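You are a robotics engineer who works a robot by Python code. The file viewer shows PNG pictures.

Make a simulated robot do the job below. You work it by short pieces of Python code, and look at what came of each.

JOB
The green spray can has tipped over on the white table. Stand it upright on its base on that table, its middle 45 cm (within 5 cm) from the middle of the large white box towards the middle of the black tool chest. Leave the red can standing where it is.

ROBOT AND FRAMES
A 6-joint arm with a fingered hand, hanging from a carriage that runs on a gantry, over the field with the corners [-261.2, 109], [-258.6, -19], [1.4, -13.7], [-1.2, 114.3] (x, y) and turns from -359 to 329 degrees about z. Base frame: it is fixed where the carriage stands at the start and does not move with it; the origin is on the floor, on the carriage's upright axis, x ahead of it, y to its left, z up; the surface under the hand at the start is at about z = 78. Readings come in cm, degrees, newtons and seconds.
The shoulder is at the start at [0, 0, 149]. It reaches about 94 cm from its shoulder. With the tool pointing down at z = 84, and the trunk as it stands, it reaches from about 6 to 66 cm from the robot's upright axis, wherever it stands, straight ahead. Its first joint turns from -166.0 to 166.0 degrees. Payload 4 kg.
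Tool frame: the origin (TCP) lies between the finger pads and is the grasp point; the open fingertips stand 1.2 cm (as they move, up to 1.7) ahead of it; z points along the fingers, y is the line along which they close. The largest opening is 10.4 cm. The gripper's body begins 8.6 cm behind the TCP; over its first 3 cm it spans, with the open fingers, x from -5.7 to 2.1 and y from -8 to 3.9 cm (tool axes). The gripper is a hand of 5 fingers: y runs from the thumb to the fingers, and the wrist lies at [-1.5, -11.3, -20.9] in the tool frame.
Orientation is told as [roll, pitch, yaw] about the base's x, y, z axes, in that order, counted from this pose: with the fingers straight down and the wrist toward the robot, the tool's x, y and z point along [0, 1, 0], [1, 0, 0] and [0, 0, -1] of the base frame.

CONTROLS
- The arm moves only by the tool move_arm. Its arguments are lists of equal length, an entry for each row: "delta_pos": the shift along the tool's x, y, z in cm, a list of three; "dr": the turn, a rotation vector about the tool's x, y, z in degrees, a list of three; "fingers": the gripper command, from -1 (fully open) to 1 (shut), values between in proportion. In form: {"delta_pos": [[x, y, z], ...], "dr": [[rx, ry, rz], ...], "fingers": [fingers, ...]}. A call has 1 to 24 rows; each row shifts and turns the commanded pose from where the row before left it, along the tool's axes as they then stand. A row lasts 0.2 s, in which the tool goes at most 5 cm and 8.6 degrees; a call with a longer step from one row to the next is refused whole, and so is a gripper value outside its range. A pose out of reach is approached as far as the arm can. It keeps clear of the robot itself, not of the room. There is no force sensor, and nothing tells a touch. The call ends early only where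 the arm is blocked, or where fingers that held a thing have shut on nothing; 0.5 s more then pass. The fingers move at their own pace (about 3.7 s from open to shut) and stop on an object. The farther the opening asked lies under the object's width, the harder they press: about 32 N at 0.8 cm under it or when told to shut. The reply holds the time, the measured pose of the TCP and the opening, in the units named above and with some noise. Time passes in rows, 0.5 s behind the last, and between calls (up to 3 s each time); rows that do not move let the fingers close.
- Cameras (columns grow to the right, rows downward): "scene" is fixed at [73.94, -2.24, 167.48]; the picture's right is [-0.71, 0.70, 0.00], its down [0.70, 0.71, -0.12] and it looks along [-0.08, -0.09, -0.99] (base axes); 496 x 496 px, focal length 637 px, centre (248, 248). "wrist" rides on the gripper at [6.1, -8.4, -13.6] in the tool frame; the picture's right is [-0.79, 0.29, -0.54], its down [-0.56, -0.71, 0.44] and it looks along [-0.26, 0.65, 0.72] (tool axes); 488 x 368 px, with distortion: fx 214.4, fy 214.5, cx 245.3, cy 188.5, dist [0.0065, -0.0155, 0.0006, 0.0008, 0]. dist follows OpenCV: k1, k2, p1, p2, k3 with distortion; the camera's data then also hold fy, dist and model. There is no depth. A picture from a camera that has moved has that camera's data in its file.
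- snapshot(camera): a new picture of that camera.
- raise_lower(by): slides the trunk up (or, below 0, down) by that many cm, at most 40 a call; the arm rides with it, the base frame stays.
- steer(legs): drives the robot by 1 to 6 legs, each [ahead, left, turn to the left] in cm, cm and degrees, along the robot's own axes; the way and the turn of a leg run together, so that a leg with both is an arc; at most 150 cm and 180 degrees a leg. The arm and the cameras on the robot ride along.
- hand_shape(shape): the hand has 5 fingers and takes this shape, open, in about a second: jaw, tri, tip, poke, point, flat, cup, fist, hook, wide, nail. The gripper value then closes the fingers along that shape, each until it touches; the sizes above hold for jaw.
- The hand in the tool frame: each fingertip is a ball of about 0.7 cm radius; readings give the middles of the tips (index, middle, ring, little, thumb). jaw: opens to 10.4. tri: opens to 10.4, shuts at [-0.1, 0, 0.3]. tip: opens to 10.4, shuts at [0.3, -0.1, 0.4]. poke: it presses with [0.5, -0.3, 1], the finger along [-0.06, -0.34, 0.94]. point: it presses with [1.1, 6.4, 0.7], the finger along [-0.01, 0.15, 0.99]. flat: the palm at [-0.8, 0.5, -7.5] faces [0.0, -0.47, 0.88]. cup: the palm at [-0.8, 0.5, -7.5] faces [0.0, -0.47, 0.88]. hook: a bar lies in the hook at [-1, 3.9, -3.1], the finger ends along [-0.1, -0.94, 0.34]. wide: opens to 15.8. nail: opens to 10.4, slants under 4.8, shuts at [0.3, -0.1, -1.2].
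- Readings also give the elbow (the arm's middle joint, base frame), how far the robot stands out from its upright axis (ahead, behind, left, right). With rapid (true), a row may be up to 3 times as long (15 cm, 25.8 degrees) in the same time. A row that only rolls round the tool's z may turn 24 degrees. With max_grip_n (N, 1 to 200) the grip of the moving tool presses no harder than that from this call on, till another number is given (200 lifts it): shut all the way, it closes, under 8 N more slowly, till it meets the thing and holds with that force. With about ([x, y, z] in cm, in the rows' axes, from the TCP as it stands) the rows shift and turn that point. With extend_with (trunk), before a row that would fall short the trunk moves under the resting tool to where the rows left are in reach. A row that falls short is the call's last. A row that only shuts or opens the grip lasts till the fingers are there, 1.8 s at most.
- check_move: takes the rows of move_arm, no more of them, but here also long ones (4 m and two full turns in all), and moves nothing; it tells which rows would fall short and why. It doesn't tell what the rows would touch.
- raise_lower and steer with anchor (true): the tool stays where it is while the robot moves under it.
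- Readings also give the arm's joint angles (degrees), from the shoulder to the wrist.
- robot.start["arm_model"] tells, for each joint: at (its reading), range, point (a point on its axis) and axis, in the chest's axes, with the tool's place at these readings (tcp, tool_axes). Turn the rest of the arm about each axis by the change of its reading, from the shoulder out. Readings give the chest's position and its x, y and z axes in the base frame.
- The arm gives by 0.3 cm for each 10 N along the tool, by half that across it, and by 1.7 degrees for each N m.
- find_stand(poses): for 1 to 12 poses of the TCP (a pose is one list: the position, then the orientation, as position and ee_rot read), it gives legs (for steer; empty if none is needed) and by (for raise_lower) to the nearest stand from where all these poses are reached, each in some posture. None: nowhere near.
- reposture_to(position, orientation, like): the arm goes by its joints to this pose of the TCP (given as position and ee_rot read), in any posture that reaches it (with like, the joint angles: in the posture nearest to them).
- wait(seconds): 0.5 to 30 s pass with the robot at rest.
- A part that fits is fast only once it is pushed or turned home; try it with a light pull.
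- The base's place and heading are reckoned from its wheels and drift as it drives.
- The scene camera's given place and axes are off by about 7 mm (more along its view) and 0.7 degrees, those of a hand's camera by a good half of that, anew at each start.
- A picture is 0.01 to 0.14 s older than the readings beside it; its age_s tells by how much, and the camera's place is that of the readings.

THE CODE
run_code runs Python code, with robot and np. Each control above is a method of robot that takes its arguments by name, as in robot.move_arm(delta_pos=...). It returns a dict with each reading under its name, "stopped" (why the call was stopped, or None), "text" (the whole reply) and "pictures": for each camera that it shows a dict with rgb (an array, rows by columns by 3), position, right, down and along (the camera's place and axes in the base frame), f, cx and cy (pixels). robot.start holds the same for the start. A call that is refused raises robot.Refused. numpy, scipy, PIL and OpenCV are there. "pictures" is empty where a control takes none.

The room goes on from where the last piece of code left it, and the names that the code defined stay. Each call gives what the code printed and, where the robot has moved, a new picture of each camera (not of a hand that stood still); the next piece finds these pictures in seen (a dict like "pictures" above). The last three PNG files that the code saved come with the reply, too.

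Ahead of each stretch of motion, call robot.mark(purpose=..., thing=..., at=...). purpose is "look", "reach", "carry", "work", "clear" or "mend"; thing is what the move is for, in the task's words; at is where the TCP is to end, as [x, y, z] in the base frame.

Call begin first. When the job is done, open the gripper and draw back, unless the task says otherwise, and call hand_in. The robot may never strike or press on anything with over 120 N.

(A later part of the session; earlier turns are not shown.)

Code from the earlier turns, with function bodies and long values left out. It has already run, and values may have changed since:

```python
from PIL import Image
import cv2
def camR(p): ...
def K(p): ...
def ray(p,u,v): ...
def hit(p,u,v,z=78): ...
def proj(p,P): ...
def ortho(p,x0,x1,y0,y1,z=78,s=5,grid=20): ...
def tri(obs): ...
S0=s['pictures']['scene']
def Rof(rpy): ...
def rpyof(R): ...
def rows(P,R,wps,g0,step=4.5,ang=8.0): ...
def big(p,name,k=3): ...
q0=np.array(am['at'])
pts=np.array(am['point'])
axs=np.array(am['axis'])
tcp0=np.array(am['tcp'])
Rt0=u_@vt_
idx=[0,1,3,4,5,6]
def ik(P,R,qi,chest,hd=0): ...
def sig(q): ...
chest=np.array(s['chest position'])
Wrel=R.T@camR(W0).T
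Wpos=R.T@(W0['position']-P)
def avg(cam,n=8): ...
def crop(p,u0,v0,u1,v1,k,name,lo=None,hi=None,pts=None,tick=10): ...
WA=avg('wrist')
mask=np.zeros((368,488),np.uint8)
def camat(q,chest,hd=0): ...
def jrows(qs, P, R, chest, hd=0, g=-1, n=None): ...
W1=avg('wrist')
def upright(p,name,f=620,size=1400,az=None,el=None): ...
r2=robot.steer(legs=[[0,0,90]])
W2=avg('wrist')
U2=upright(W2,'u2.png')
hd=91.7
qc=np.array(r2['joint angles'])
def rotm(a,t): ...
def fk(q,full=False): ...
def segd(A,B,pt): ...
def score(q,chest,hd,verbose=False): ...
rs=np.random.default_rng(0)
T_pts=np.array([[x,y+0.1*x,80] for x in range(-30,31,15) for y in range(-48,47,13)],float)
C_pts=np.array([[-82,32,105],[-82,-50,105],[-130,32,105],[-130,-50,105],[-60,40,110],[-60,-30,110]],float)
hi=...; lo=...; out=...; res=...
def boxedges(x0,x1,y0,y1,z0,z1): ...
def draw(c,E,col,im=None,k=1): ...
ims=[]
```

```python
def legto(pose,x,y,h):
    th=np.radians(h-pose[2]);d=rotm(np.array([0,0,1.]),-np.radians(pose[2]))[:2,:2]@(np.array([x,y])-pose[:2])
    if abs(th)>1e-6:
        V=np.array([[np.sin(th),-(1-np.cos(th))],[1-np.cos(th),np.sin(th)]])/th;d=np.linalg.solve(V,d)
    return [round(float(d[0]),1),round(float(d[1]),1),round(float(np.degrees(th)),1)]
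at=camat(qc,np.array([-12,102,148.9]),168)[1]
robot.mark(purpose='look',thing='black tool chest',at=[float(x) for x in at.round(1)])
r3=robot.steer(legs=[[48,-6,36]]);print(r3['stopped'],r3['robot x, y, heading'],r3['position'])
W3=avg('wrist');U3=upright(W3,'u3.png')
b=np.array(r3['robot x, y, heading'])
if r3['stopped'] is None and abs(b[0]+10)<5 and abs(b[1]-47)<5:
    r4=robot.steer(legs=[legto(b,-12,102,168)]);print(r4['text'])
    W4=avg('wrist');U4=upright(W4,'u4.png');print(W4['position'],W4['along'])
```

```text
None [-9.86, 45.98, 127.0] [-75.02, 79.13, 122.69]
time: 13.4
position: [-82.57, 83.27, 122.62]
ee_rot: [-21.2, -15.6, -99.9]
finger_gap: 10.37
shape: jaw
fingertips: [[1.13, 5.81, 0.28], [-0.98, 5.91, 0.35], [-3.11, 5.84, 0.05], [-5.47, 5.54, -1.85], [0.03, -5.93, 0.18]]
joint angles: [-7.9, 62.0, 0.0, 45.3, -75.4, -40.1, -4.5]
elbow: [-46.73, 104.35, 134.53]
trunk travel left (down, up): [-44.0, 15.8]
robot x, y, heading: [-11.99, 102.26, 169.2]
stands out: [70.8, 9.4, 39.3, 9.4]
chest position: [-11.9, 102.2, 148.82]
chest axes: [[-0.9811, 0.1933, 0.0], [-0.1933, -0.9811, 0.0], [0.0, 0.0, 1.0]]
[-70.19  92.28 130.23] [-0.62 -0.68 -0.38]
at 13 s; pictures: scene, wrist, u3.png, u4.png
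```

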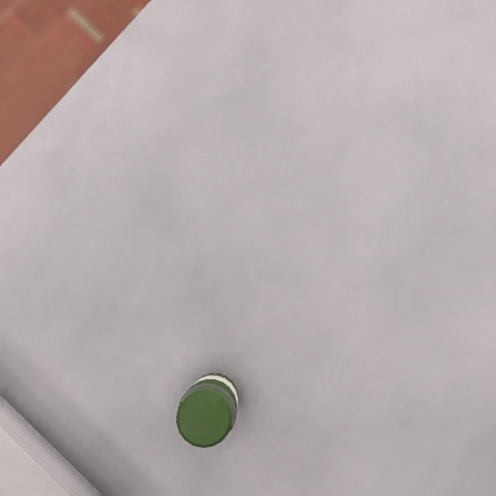

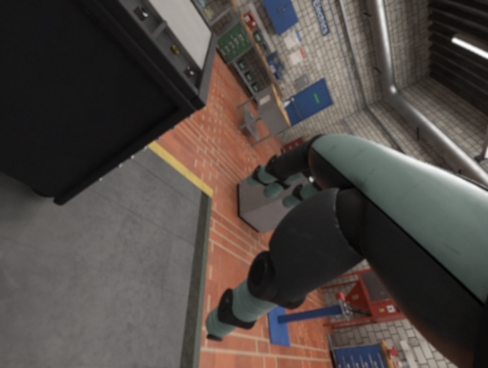

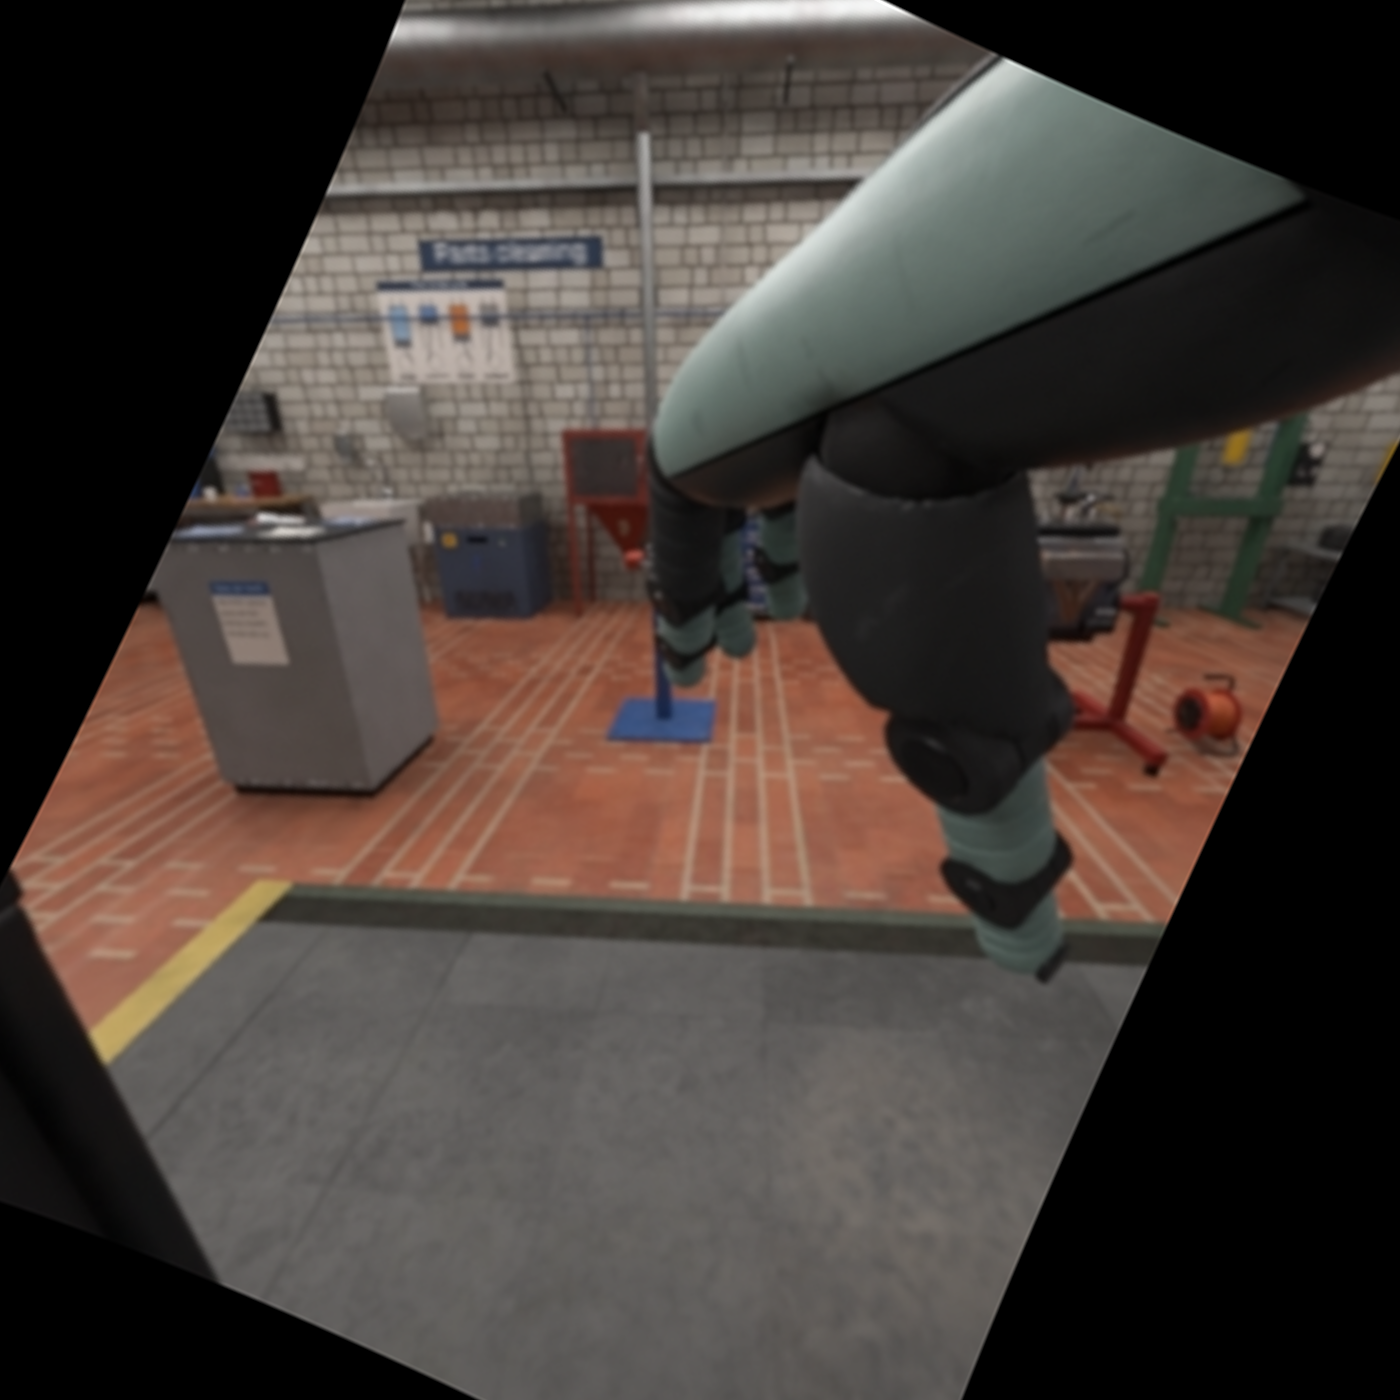

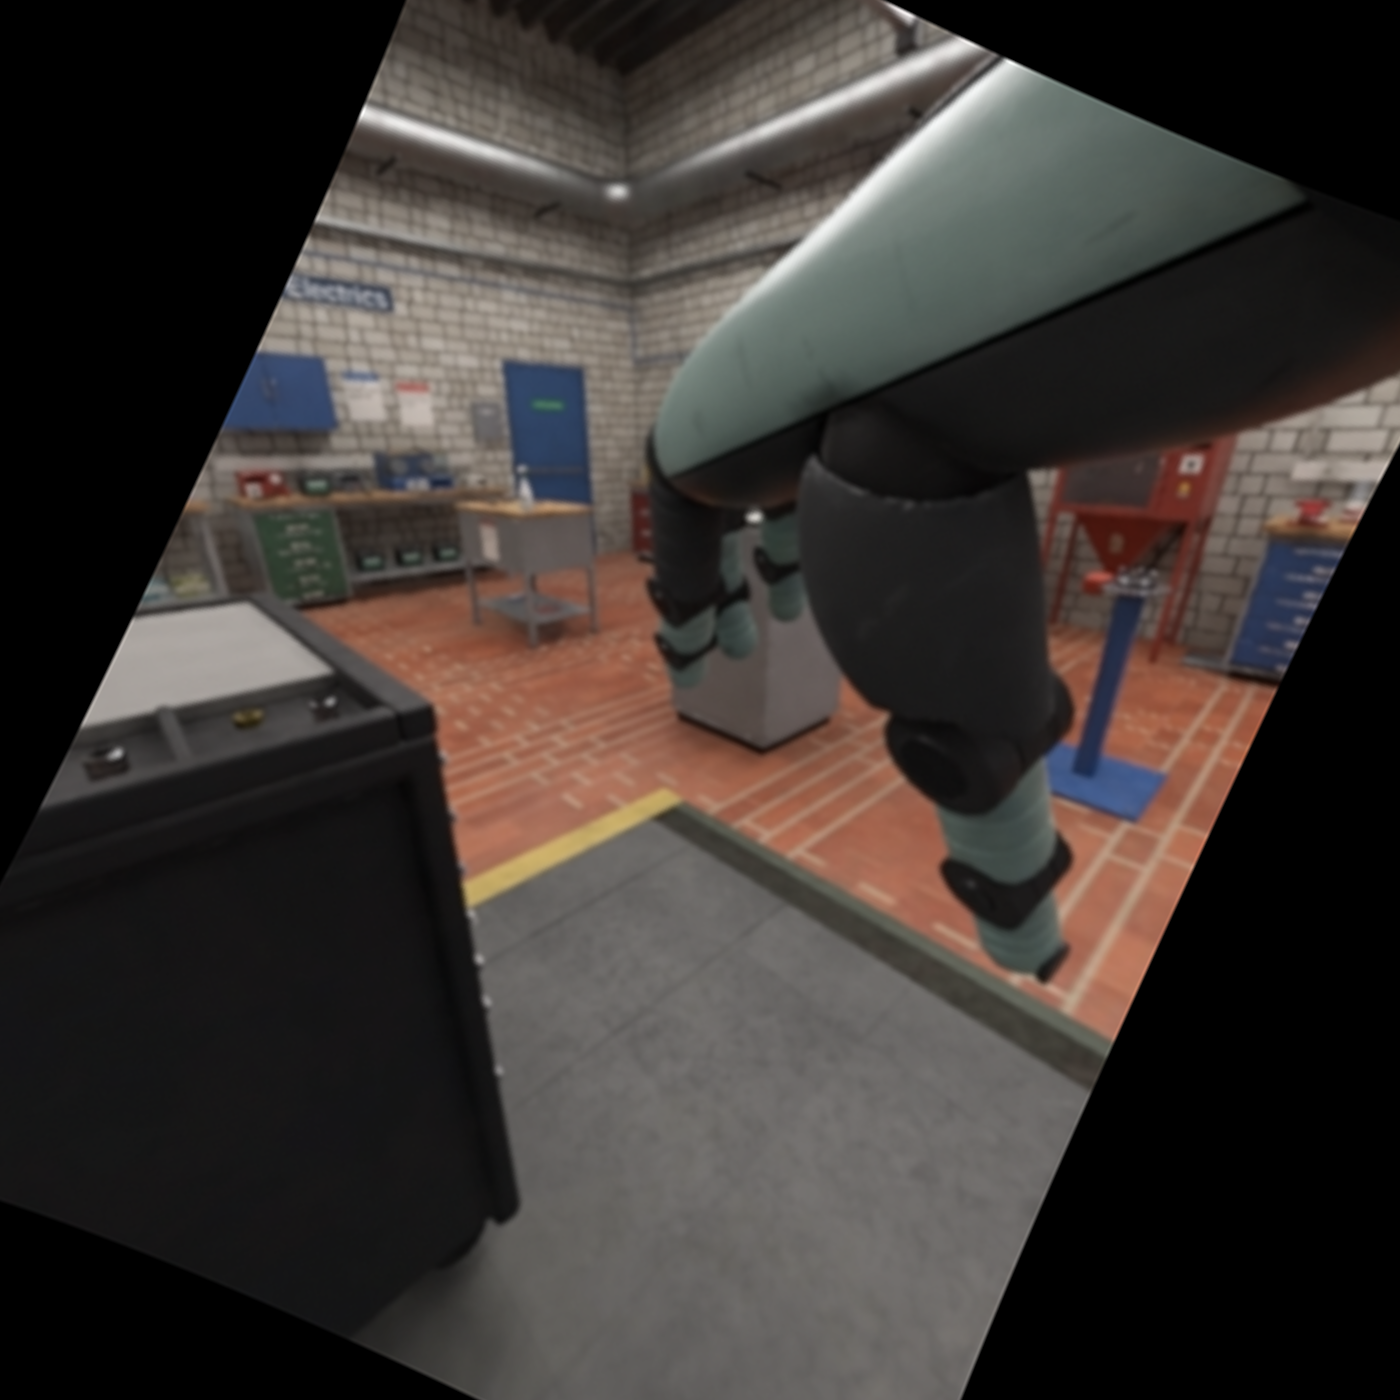

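```python
def az(p,u,v):
    r=ray(p,u,v);return np.degrees(np.arctan2(r[1],r[0]))%360,np.degrees(np.arcsin(r[2]))
print(az(U2,14,865),az(U2,230,1285),az(U3,22,905),az(U3,220,1280),az(U4,436,715),az(U4,520,1205))
X,e=tri([(U3,22,903),(U4,436,738)]);print(X,e)
X,e=tri([(U3,22,903),(U4,436,738),(W2,96,1.5)]);print(X,e)
for z in [100,102,104,106]:
    print(z,hit(U4,433,708,z),hit(U4,268,592,z),hit(U4,45,803,z),hit(U4,138,606,z))
print(hit(U3,292,884,0),hit(U4,683,800,0),hit(U3,610,740,0),hit(U2,262,770,0),hit(U3,712,741,0),hit(U2,386,745,0),hit(U4,1136,821,0))
```

```text
(np.float64(203.5619693296907), np.float64(-24.53596852862133)) (np.float64(203.60784033234236), np.float64(-53.055624201326445)) (np.float64(239.30773194376522), np.float64(-26.9785388020376)) (np.float64(239.26901513922203), np.float64(-52.464523213009855)) (np.float64(252.5189918214108), np.float64(-21.885417003226365)) (np.float64(252.9337039039851), np.float64(-59.1810364608169))
[-90.92  25.13  99.33] [0.1, 0.1]
[-91.12  24.3   97.87] [1.07, 0.89, 1.93]
100 [-93.34  18.11 100.  ] [-91.21 -71.3  100.  ] [-58.97  16.32 100.  ] [-69.42 -74.07 100.  ]
102 [-91.81  23.02 102.  ] [-89.82 -60.48 102.  ] [-59.72  21.35 102.  ] [-69.47 -63.07 102.  ]
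104 [-90.28  27.92 104.  ] [-88.43 -49.66 104.  ] [-60.46  26.37 104.  ] [-69.52 -52.06 104.  ]
106 [-88.75  32.83 106.  ] [-87.04 -38.84 106.  ] [-61.2  31.4 106. ] [-69.57 -41.06 106.  ]
[-207.34  -67.41    0.  ] [-207.69  -68.      0.  ] [-319.     10.15    0.  ] [-320.77    7.87    0.  ] [-322.48   58.4     0.  ] [-320.5    56.42    0.  ] [-322.69   57.14    0.  ]
at 13 s; pictures: none, as the robot has not moved
```

```python
b=np.array(r4['robot x, y, heading'])
at=camat(qc,np.array([-22,110,148.9]),227)[1];print(at,legto(b,-22,110,227))
robot.mark(purpose='look',thing='green spray can and red can on the white table',at=[float(x) for x in at.round(1)])
r5=robot.steer(legs=[legto(b,-22,110,227)]);print(r5['text'])
W5=avg('wrist');U5=upright(W5,'u5.png');print(W5['position'],W5['along'])
```

```text
[-43.08  39.96 122.64] [7.4, -10.9, 57.8]
time: 16.4
position: [-43.58, 40.27, 122.7]
ee_rot: [-21.2, -15.5, -42.2]
finger_gap: 10.37
shape: jaw
fingertips: [[1.13, 5.81, 0.28], [-0.98, 5.91, 0.35], [-3.11, 5.84, 0.05], [-5.47, 5.54, -1.85], [0.03, -5.93, 0.18]]
joint angles: [-7.9, 62.0, 0.0, 45.3, -75.4, -40.1, -4.4]
elbow: [-42.4, 81.71, 134.87]
trunk travel left (down, up): [-44.0, 15.8]
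robot x, y, heading: [-21.92, 110.09, -133.5]
stands out: [70.8, 9.4, 39.3, 9.4]
chest position: [-21.91, 110.28, 148.91]
chest axes: [[-0.6869, -0.7268, 0.0001], [0.7268, -0.6869, 0.0], [0.0001, 0.0, 1.0]]
[-44.41  55.48 130.38] [ 0.24 -0.89 -0.38]
at 16 s; pictures: scene, wrist, u5.png
```

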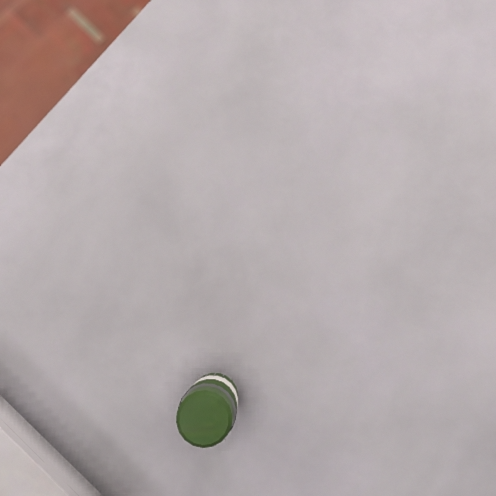

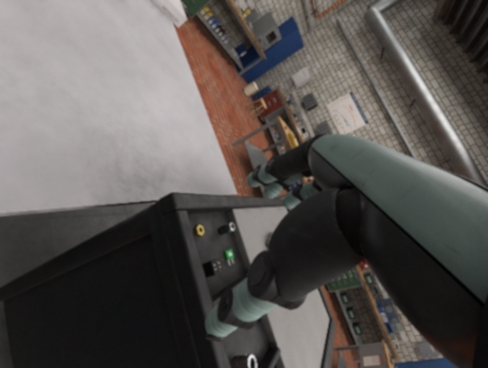

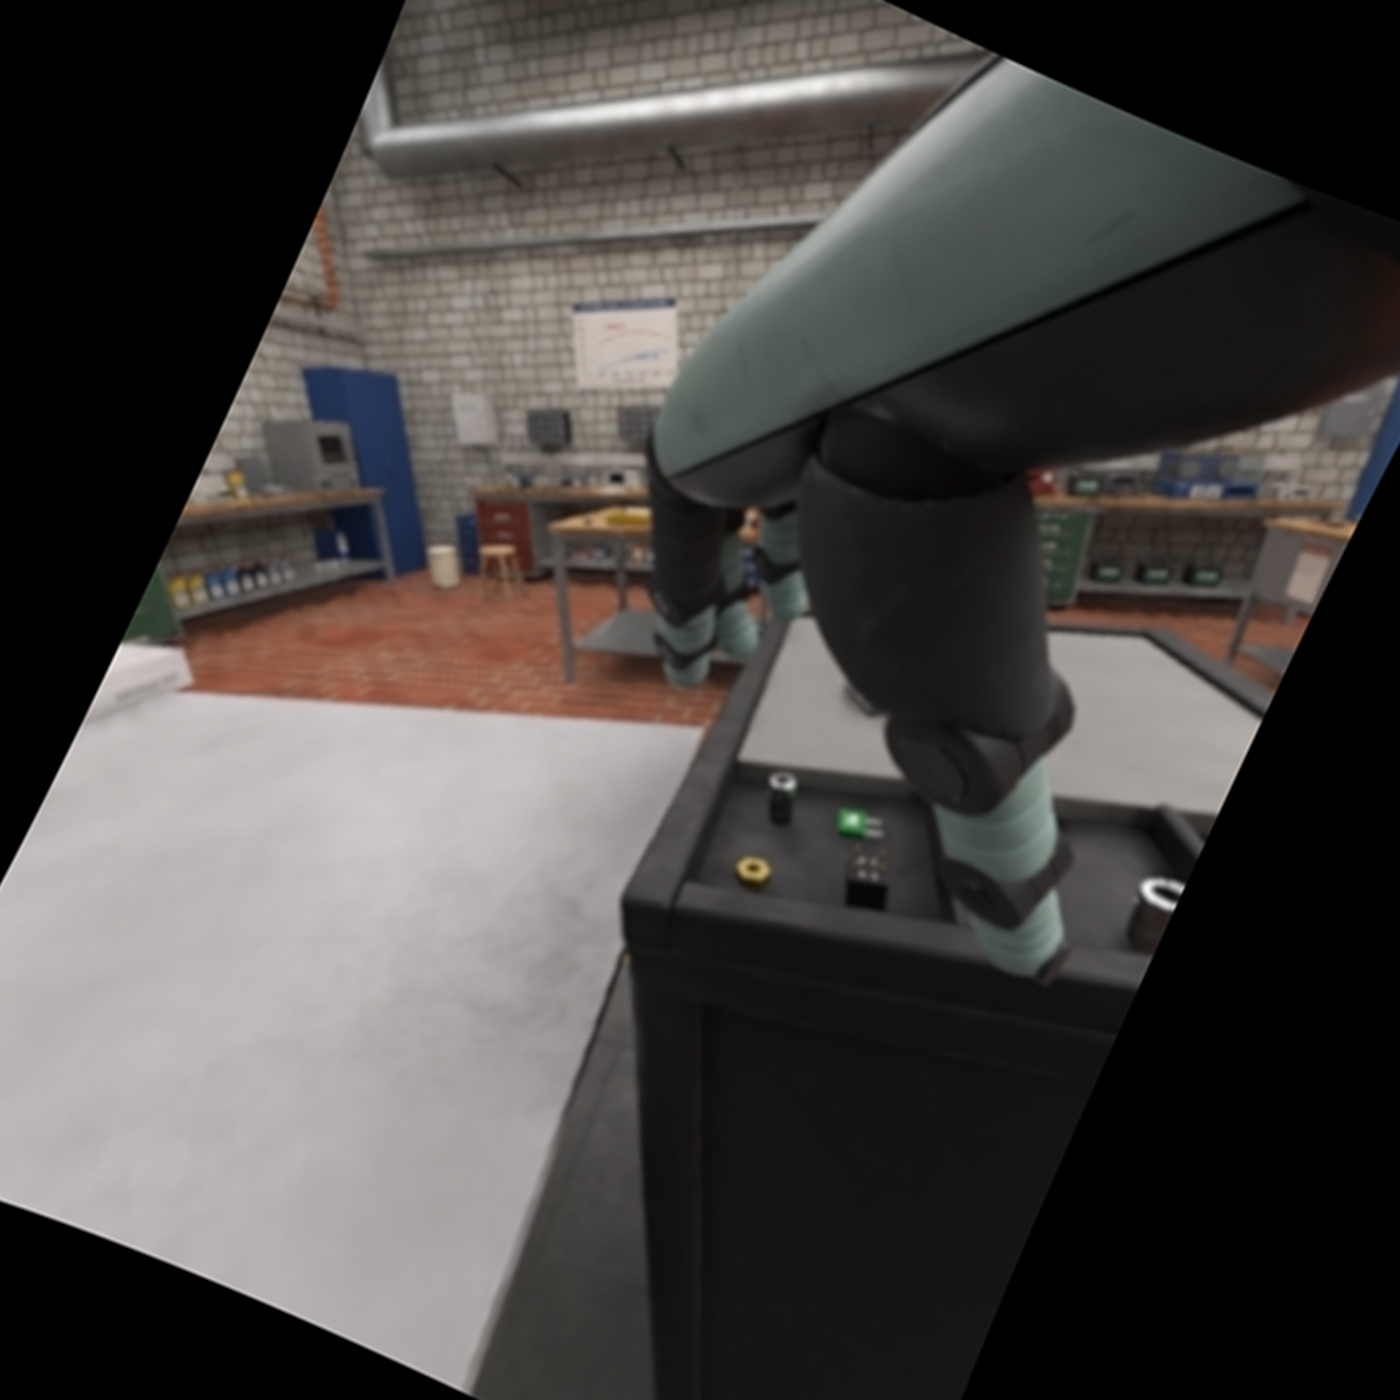

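```python
print('SW',tri([(U4,268,592),(U5,1160,625)]),'socket',tri([(U4,106,754),(U5,1162,892)]))
for z in [102,103,104]:
    print(z,'NE',hit(U5,622,905,z),'SE',hit(U5,776,614,z),'SW',hit(U5,1160,625,z),'NW',hit(U4,433,708,z),'SW',hit(U4,268,592,z))
print('box near right',hit(U5,193,686),hit(U5,183,648,85.7),'table edge',hit(U5,190,692),hit(U5,705,728),hit(U5,470,1390),hit(U5,622,955))
def mosaic(ps,x0,x1,y0,y1,s=4,z=78):
    out=None
    for p in ps:
        c=dict(p)
        if p['rgb'].shape[0]==368: c['rgb']=p['rgb']*(1-cv2.dilate(mask,np.ones((5,5))))[...,None]
        im=ortho(c,x0,x1,y0,y1,z,s,0)
        if out is None: out=im
        else:
            k=cv2.dilate((out.sum(2)==0).astype(np.uint8),np.ones((7,7)))>0;k&=im.sum(2)>0;out[k]=im[k]
    g=dict(ps[0]);g['rgb']=g['rgb']*0;G=ortho(g,x0,x1,y0,y1,z,s,20);k=G.sum(2)>0;out[k]=G[k]
    return out
S5=seen['scene']
Image.fromarray(mosaic([S5,WA,W1,W5],-50,180,-80,90,5)).save('mos.png')
```

```text
SW (array([-88.96, -53.22, 103.77]), [0.43, 0.43]) socket (array([-64.25,  17.55, 103.93]), [0.28, 0.28])
102 NE [-30.86  25.15 102.  ] SE [-29.3  -52.77 102.  ] SW [-92.79 -62.4  102.  ] NW [-91.81  23.02 102.  ] SW [-89.82 -60.48 102.  ]
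103 NE [-31.34  26.22 103.  ] SE [-29.83 -48.95 103.  ] SW [-91.08 -58.24 103.  ] NW [-91.05  25.47 103.  ] SW [-89.13 -55.07 103.  ]
104 NE [-31.81  27.29 104.  ] SE [-30.36 -45.14 104.  ] SW [-89.38 -54.09 104.  ] NW [-90.28  27.92 104.  ] SW [-88.43 -49.66 104.  ]
box near right [104.62 -43.68  78.  ] [109.37 -47.44  85.7 ] table edge [101.56 -40.62  78.  ] [-16.3 -52.5  78. ] [-26.32  41.28  78.  ] [-22.39   7.01  78.  ]
at 16 s; pictures: mos.png
```

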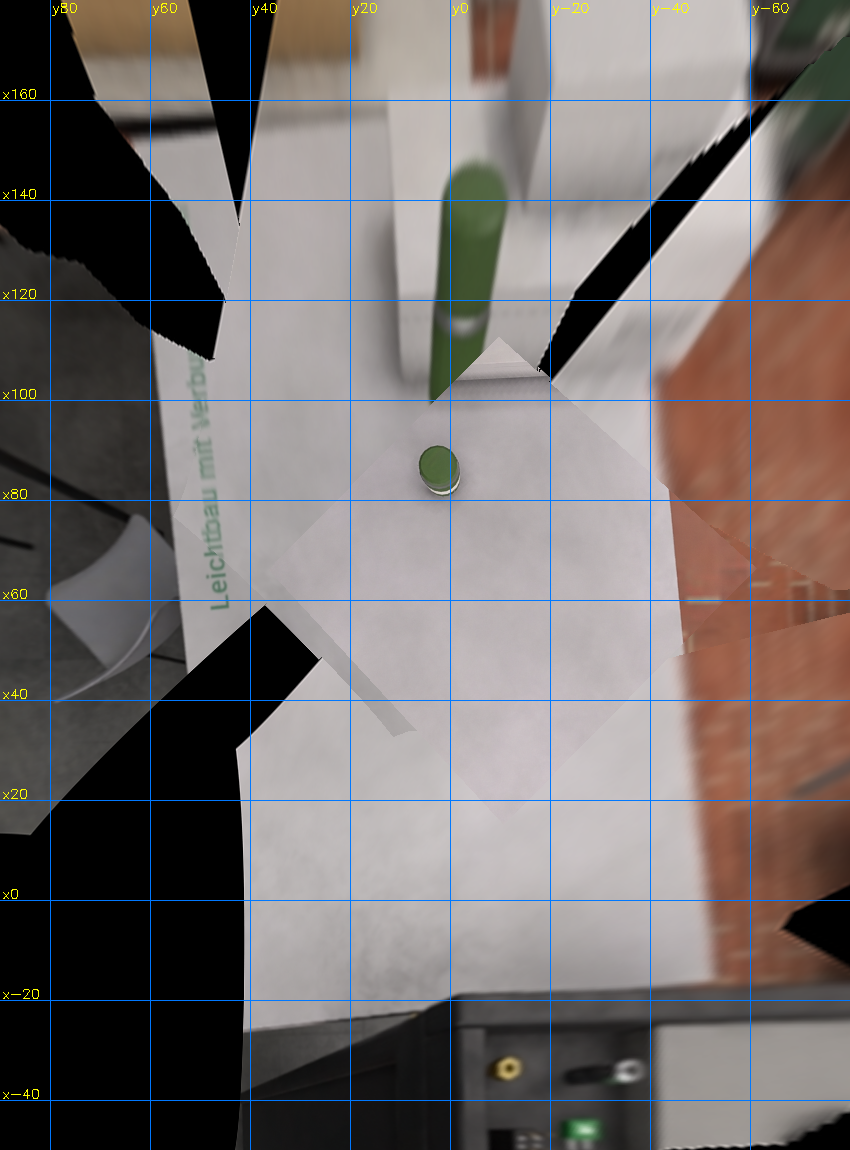

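```python
def graspR(azim,tilt):
    a=np.radians(azim);t=np.radians(tilt)
    z=np.array([np.cos(a)*np.cos(t),np.sin(a)*np.cos(t),-np.sin(t)]);y=np.array([np.sin(a),-np.cos(a),0]);return np.array([np.cross(y,z),y,z]).T
for tilt in (0,10,20):
  for zc in (116,120,124,128):
    for azim in (30,40):
        ch=np.array([0.8,0,zc]);q,e=ik([84.8,2.1,89.5],graspR(azim,tilt),[-35,45,0,45,0,-10,85],ch,322)
        J=fk(q,True)[2];print(tilt,zc,azim,q.round(),round(e,2),round(sig(q),3),'z elbow,j5,j6',(J[2:5,2]+zc).round(1))
b=np.array(r5['robot x, y, heading']);b[2]%=360
at=camat(qc,np.array([0.8,0,148.9]),322)[1]
robot.mark(purpose='reach',thing='green spray can',at=[float(x) for x in at.round(1)])
r6=robot.steer(legs=[legto(b,-18,91,260)]);print(r6['text'])
W6=avg('wrist');U6=upright(W6,'u6.png');print(W6['position'],W6['along'])
Image.fromarray(mosaic([S5,WA,W1,W5,W6],-50,180,-80,90,5)).save('mos.png')
```

```text
0 116 30 [-41.  42.   0.  51.  10.  -2.  90.] 0.0 -0.272 z elbow,j5,j6 [90.4 87.7 88. ]
0 116 40 [-35.  43.   0.  49.  -6.  -1.  90.] 0.0 -0.255 z elbow,j5,j6 [91.  87.8 88. ]
0 120 30 [-41.  43.   0.  41.  10.   6.  91.] 0.0 -0.203 z elbow,j5,j6 [95.2 88.8 88. ]
0 120 40 [-35.  45.   0.  38.  -6.   8.  89.] 0.0 -0.181 z elbow,j5,j6 [96. 89. 88.]
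0 124 30 [-41.  50.   0.  19.  10.  20.  94.] 0.0 -0.049 z elbow,j5,j6 [102.9  90.7  88. ]
0 124 40 [-35.  54.   0.  12.  -7.  23.  87.] 0.21 -0.0 z elbow,j5,j6 [104.8  91.4  88.2]
0 128 30 [-41.  51.   0.  13.  10.  23.  94.] 1.65 -0.0 z elbow,j5,j6 [107.4  93.2  89.8]
0 128 40 [-35.  52.   0.  12.  -5.  23.  87.] 1.91 -0.0 z elbow,j5,j6 [107.6  93.5  90.1]
10 116 30 [-41.  42.   0.  57.  11. -17.  82.] 0.0 -0.331 z elbow,j5,j6 [90.4 90.5 91.7]
10 116 40 [-35.  43.   0.  55.  -6. -16.  85.] 0.0 -0.313 z elbow,j5,j6 [90.9 90.6 91.7]
10 120 30 [-41.  42.   0.  50.  10. -10.  84.] 0.0 -0.278 z elbow,j5,j6 [94.5 91.4 91.7]
10 120 40 [-35.  43.   0.  48.  -6.  -9.  84.] 0.0 -0.26 z elbow,j5,j6 [95.1 91.6 91.7]
10 124 30 [-41.  44.   0.  39.  10.  -1.  85.] 0.0 -0.201 z elbow,j5,j6 [99.4 92.6 91.7]
10 124 40 [-35.  45.   0.  36.  -6.   1.  83.] 0.0 -0.179 z elbow,j5,j6 [100.2  92.8  91.7]
10 128 30 [-41.  53.   0.  12.  10.  16.  88.] 0.09 -0.0 z elbow,j5,j6 [108.5  94.9  91.7]
10 128 40 [-35.  54.   0.  12.  -5.  16.  82.] 0.39 -0.0 z elbow,j5,j6 [108.7  95.2  92. ]
20 116 30 [-41.  44.   0.  60.  13. -29.  74.] 0.0 -0.367 z elbow,j5,j6 [91.4 93.5 95.2]
20 116 40 [-35.  44.   0.  59.  -4. -29.  79.] 0.0 -0.351 z elbow,j5,j6 [91.7 93.5 95.2]
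20 120 30 [-41.  43.   0.  54.  13. -23.  76.] 0.0 -0.322 z elbow,j5,j6 [95.1 94.3 95.2]
20 120 40 [-35.  44.   0.  53.  -4. -22.  78.] 0.0 -0.308 z elbow,j5,j6 [95.4 94.4 95.2]
20 124 30 [-41.  44.   0.  46.  12. -15.  78.] 0.0 -0.26 z elbow,j5,j6 [99.4 95.3 95.2]
20 124 40 [-35.  44.   0.  44.  -4. -14.  78.] 0.0 -0.246 z elbow,j5,j6 [99.8 95.4 95.2]
20 128 30 [-41.  46.   0.  33.  12.  -6.  80.] 0.0 -0.163 z elbow,j5,j6 [104.8  96.6  95.2]
20 128 40 [-36.  48.   0.  31.  -4.  -4.  77.] 0.0 -0.144 z elbow,j5,j6 [105.5  96.8  95.2]
time: 18.5
position: [2.95, 21.44, 122.67]
ee_rot: [-21.2, -15.5, -8.4]
finger_gap: 10.37
shape: jaw
fingertips: [[1.13, 5.81, 0.28], [-0.98, 5.91, 0.35], [-3.11, 5.84, 0.05], [-5.47, 5.54, -1.85], [0.03, -5.93, 0.18]]
joint angles: [-7.9, 62.0, 0.0, 45.3, -75.4, -40.1, -4.4]
elbow: [-18.99, 56.73, 134.76]
trunk travel left (down, up): [-44.0, 15.8]
robot x, y, heading: [-17.69, 91.42, -99.4]
stands out: [70.8, 9.4, 39.3, 9.4]
chest position: [-17.94, 91.55, 148.91]
chest axes: [[-0.1674, -0.9859, 0.0], [0.9859, -0.1674, 0.0], [0.0, 0.0, 1.0]]
[ -6.12  33.43 130.31] [ 0.7  -0.61 -0.38]
at 18 s; pictures: scene, wrist, u6.png, mos.png
```

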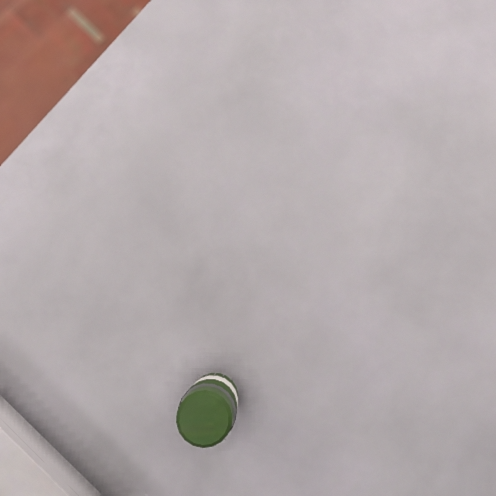

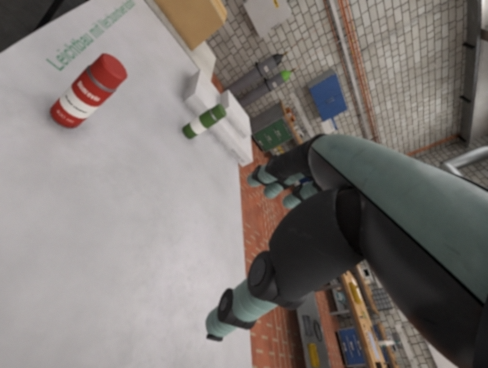

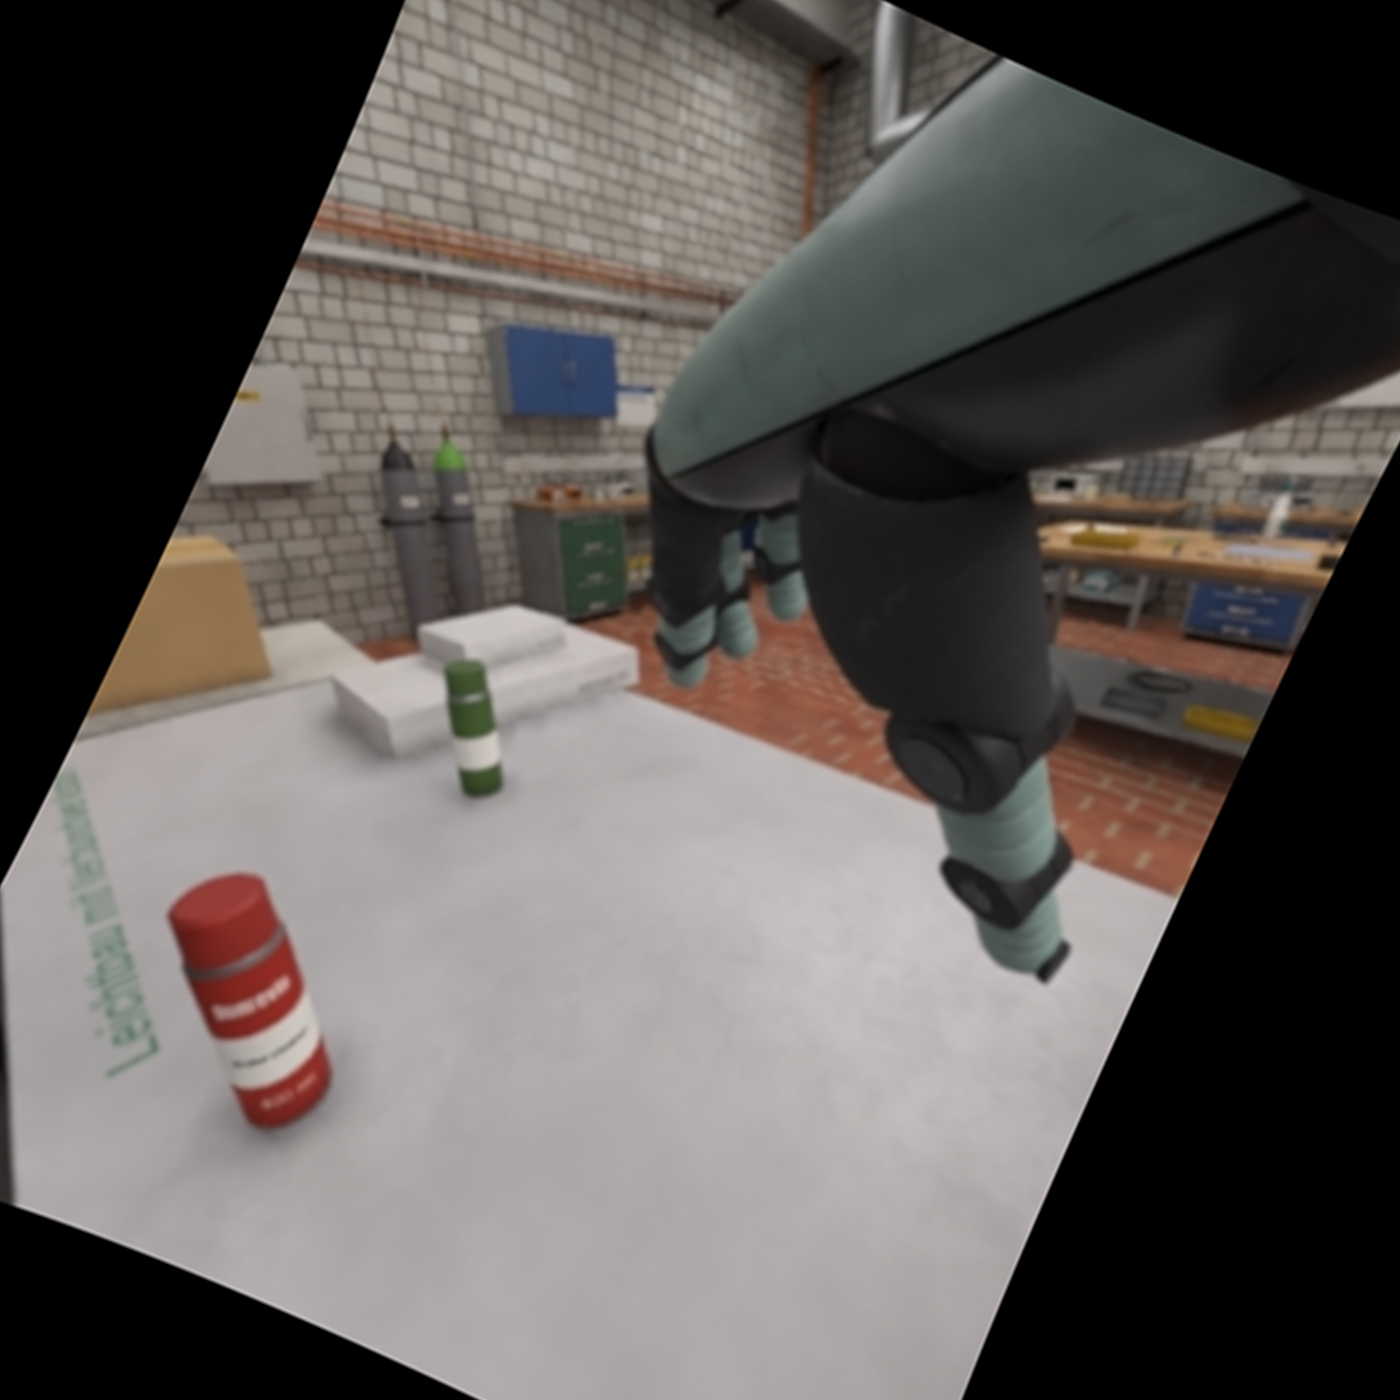

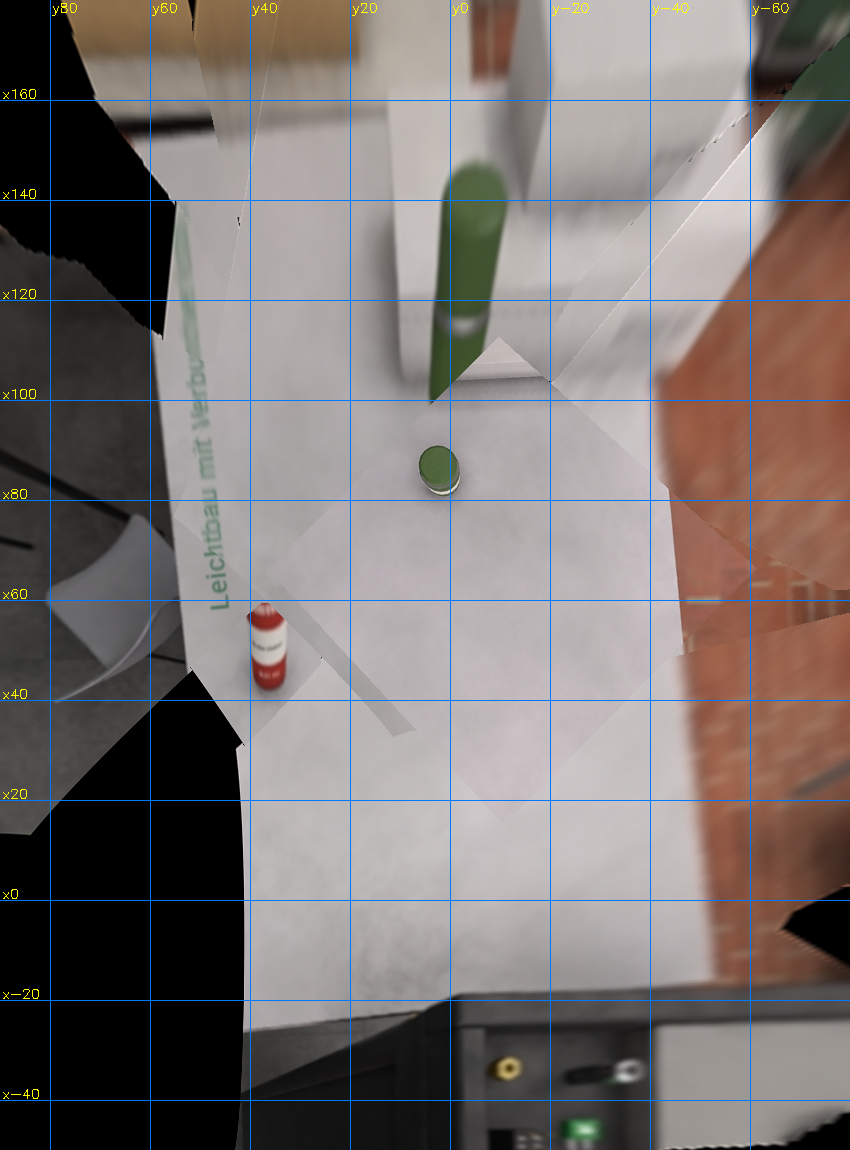

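```python
for z in (85.2,85.7,86.2):
    c=[hit(U6,u,v,z) for u,v in [(388,719),(332,677),(637,648)]];print(z,c,(c[1]+c[2])/2)
print('bottom',hit(U6,396,757),hit(U6,638,684),'can top',hit(U6,465,666,99.1),'red',hit(U6,284,1088),hit(U6,217,899,97))
print(tri([(U6,388,719),(WA,247.5,73)]),tri([(U6,332,677),(WA,266.5,39.5)]))
b=np.array(r6['robot x, y, heading']);b[2]%=360
L=legto(b,0.6,0,322);print(L)
r7=robot.steer(legs=[L]);print(r7['text'])
W7=avg('wrist');S7=avg('scene');U7=upright(W7,'u7.png');print(W7['position'],W7['along']);big(S7,'s7.png',2)
```

```text
85.2 [array([105.26,   9.33,  85.2 ]), array([135.37,  11.59,  85.2 ]), array([109.69, -47.78,  85.2 ])] [122.53 -18.09  85.2 ]
85.7 [array([104.02,   9.6 ,  85.7 ]), array([133.8 ,  11.84,  85.7 ]), array([108.41, -46.88,  85.7 ])] [121.1  -17.52  85.7 ]
86.2 [array([102.79,   9.87,  86.2 ]), array([132.23,  12.08,  86.2 ]), array([107.12, -45.98,  86.2 ])] [119.68 -16.95  86.2 ]
bottom [104.52   9.5   78.  ] [105.59 -44.77  78.  ] can top [83.86  2.02 99.1 ] red [45.87 36.5  78.  ] [48.48 36.41 97.  ]
(array([105.39,   9.31,  85.17]), [0.02, 0.02]) (array([136.32,  11.45,  85.35]), [0.43, 0.43])
[96.4, -17.0, 61.4]
time: 23.5
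position: [72.19, -15.85, 122.61]
ee_rot: [-21.2, -15.5, 52.9]
finger_gap: 10.37
shape: jaw
fingertips: [[1.13, 5.81, 0.28], [-0.98, 5.91, 0.35], [-3.11, 5.84, 0.05], [-5.47, 5.54, -1.85], [0.03, -5.93, 0.18]]
joint angles: [-7.9, 62.0, 0.0, 45.3, -75.4, -40.1, -4.5]
elbow: [30.77, -18.22, 134.55]
trunk travel left (down, up): [-44.0, 15.8]
robot x, y, heading: [0.66, -0.59, -38.5]
stands out: [70.8, 9.4, 39.3, 9.4]
chest position: [0.52, -0.56, 148.95]
chest axes: [[0.7859, -0.6183, 0.0003], [0.6183, 0.7859, 0.0001], [-0.0003, 0.0001, 1.0]]
cut short: leg 1
[ 57.22 -18.09 130.26] [ 0.87  0.32 -0.38]
at 24 s; pictures: scene, wrist, u7.png, s7.png
```

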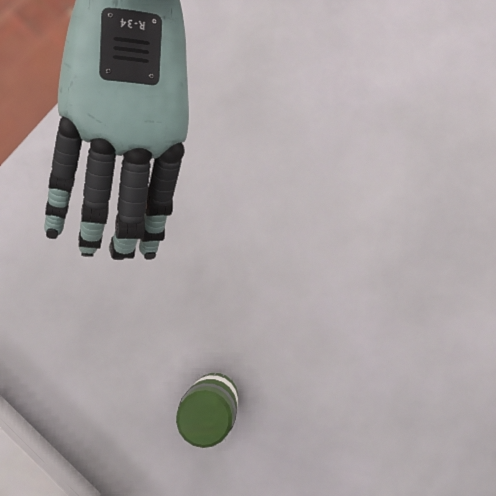

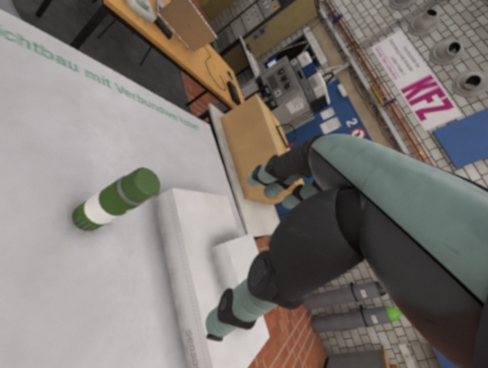

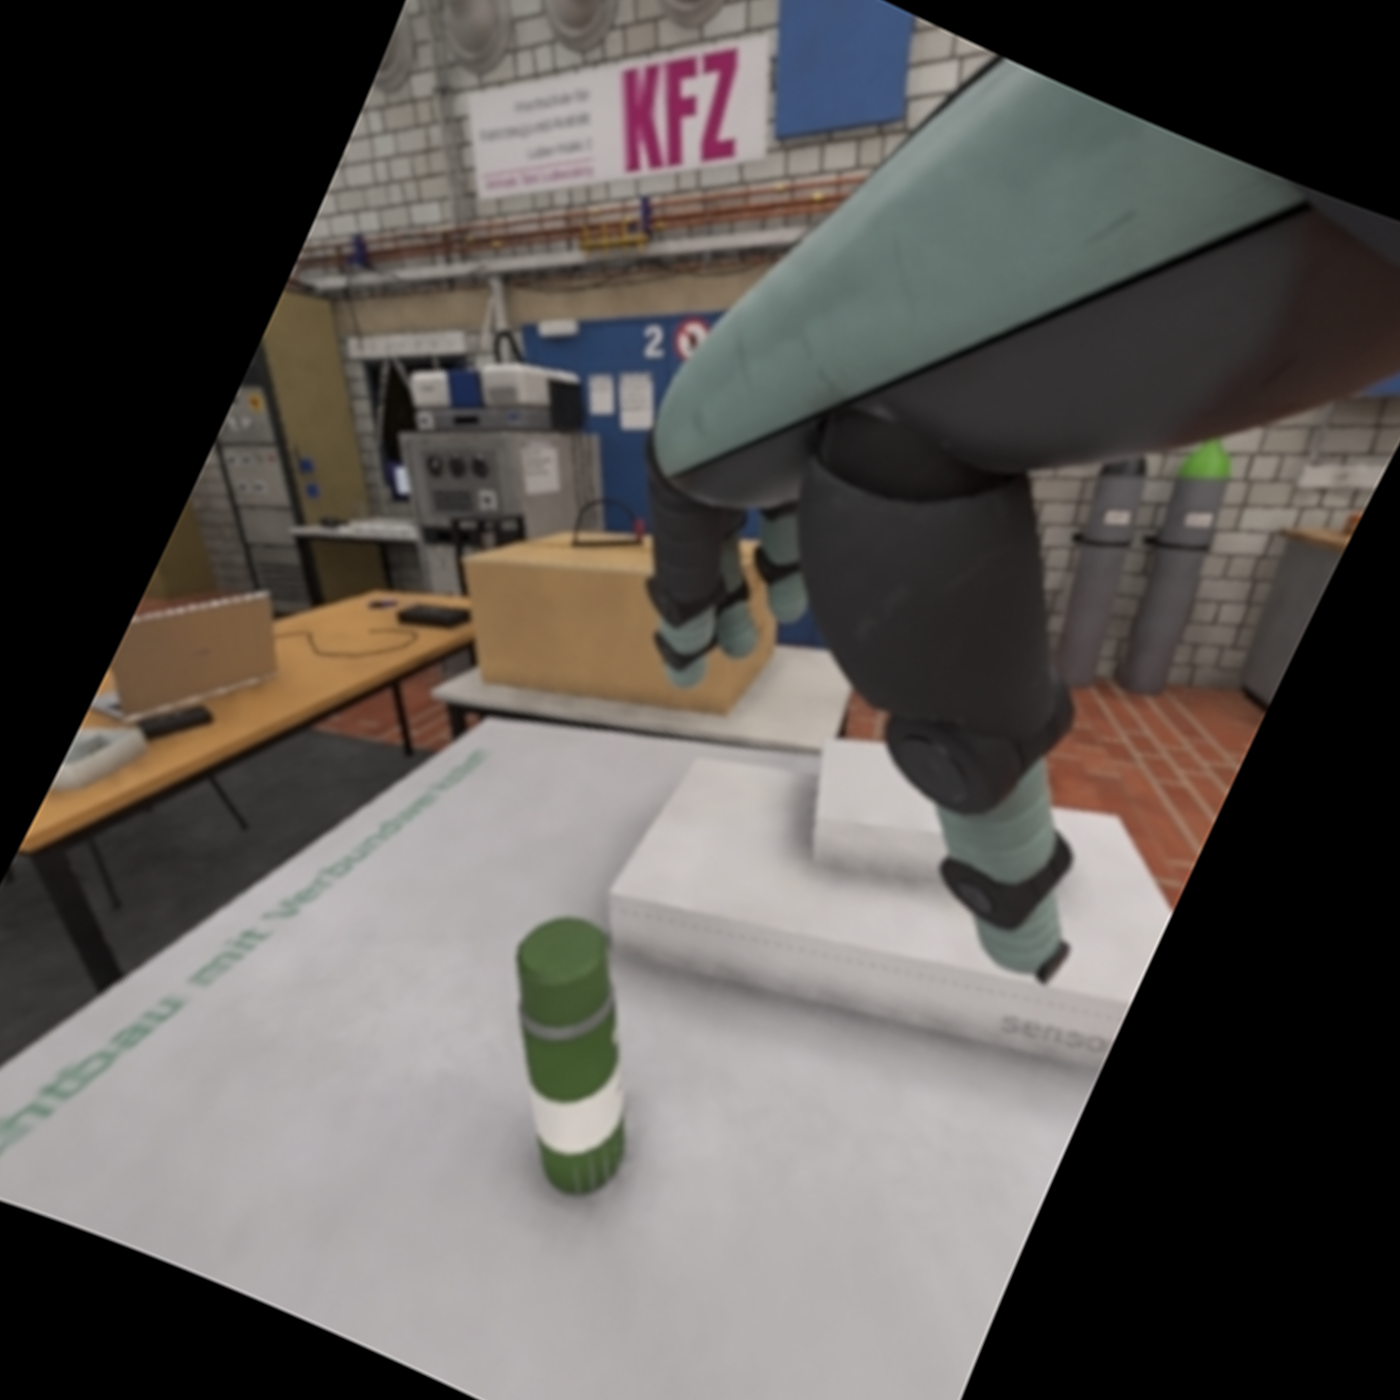

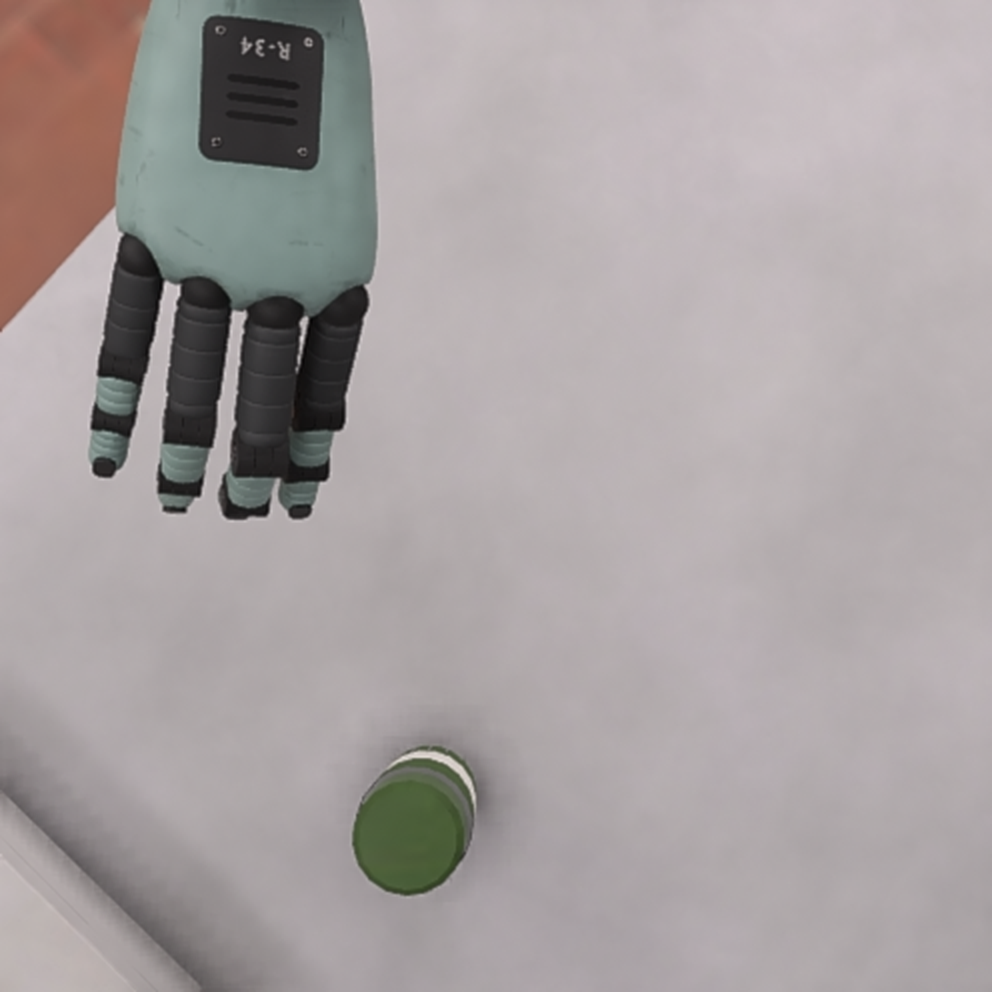

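```python
print('can top',hit(U7,563,951,99.1),'base',hit(U7,582,1150,78),tri([(U7,563,951),(WA,858/3,243/3),(S0,612/3,1255/3)]))
for z in (85.2,85.5):
    c=[hit(U7,u,v,z) for u,v in [(611,890),(698,759),(1117,816)]];print(z,c,(c[0]+c[2])/2)
def cyl(c,axis,r,hs):
    axis=np.array(axis,float)/np.linalg.norm(axis);e1=np.cross(axis,[0,1,0]);e1/=np.linalg.norm(e1);e2=np.cross(axis,e1);E=[]
    for h in hs:
        Pp=[np.array(c)+axis*h+r*(np.cos(t)*e1+np.sin(t)*e2) for t in np.linspace(0,2*np.pi,25)];E+=list(zip(Pp[:-1],Pp[1:]))
    return E
def segs(p,E): return [tuple(proj(p,[a,b])) for a,b in E]
E=cyl([84,1.5,78],[0,0,1],3.3,[0,15.3])+cyl([84,1.5,78],[0,0,1],3.05,[21.1])
crop(W7,60,150,175,245,8,'c1.png',pts=segs(W7,E));crop(WA,205,55,310,165,8,'c2.png',pts=segs(WA,E))
P7=np.array(r7['position']);R7=Rof(r7['ee_rot']);tips=P7+np.array(r7['fingertips'])@R7.T
Et=sum([cyl(t,[0,0,1],.7,[0]) for t in tips],[])
crop(S7,20,180,270,460,4,'c3.png',pts=segs(S7,E+Et),tick=20)
```

```text
can top [83.77  1.39 99.1 ] base [84.02  1.85 78.  ] (array([84.  ,  1.52, 99.01]), [0.12, 0.16, 0.11])
85.2 [array([105.06,   9.9 ,  85.2 ]), array([136.8 ,  11.58,  85.2 ]), array([140.92, -45.35,  85.2 ])] [122.99 -17.73  85.2 ]
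85.5 [array([104.74,   9.71,  85.5 ]), array([136.27,  11.38,  85.5 ]), array([140.36, -45.17,  85.5 ])] [122.55 -17.73  85.5 ]
at 24 s; pictures: c1.png, c2.png, c3.png
```

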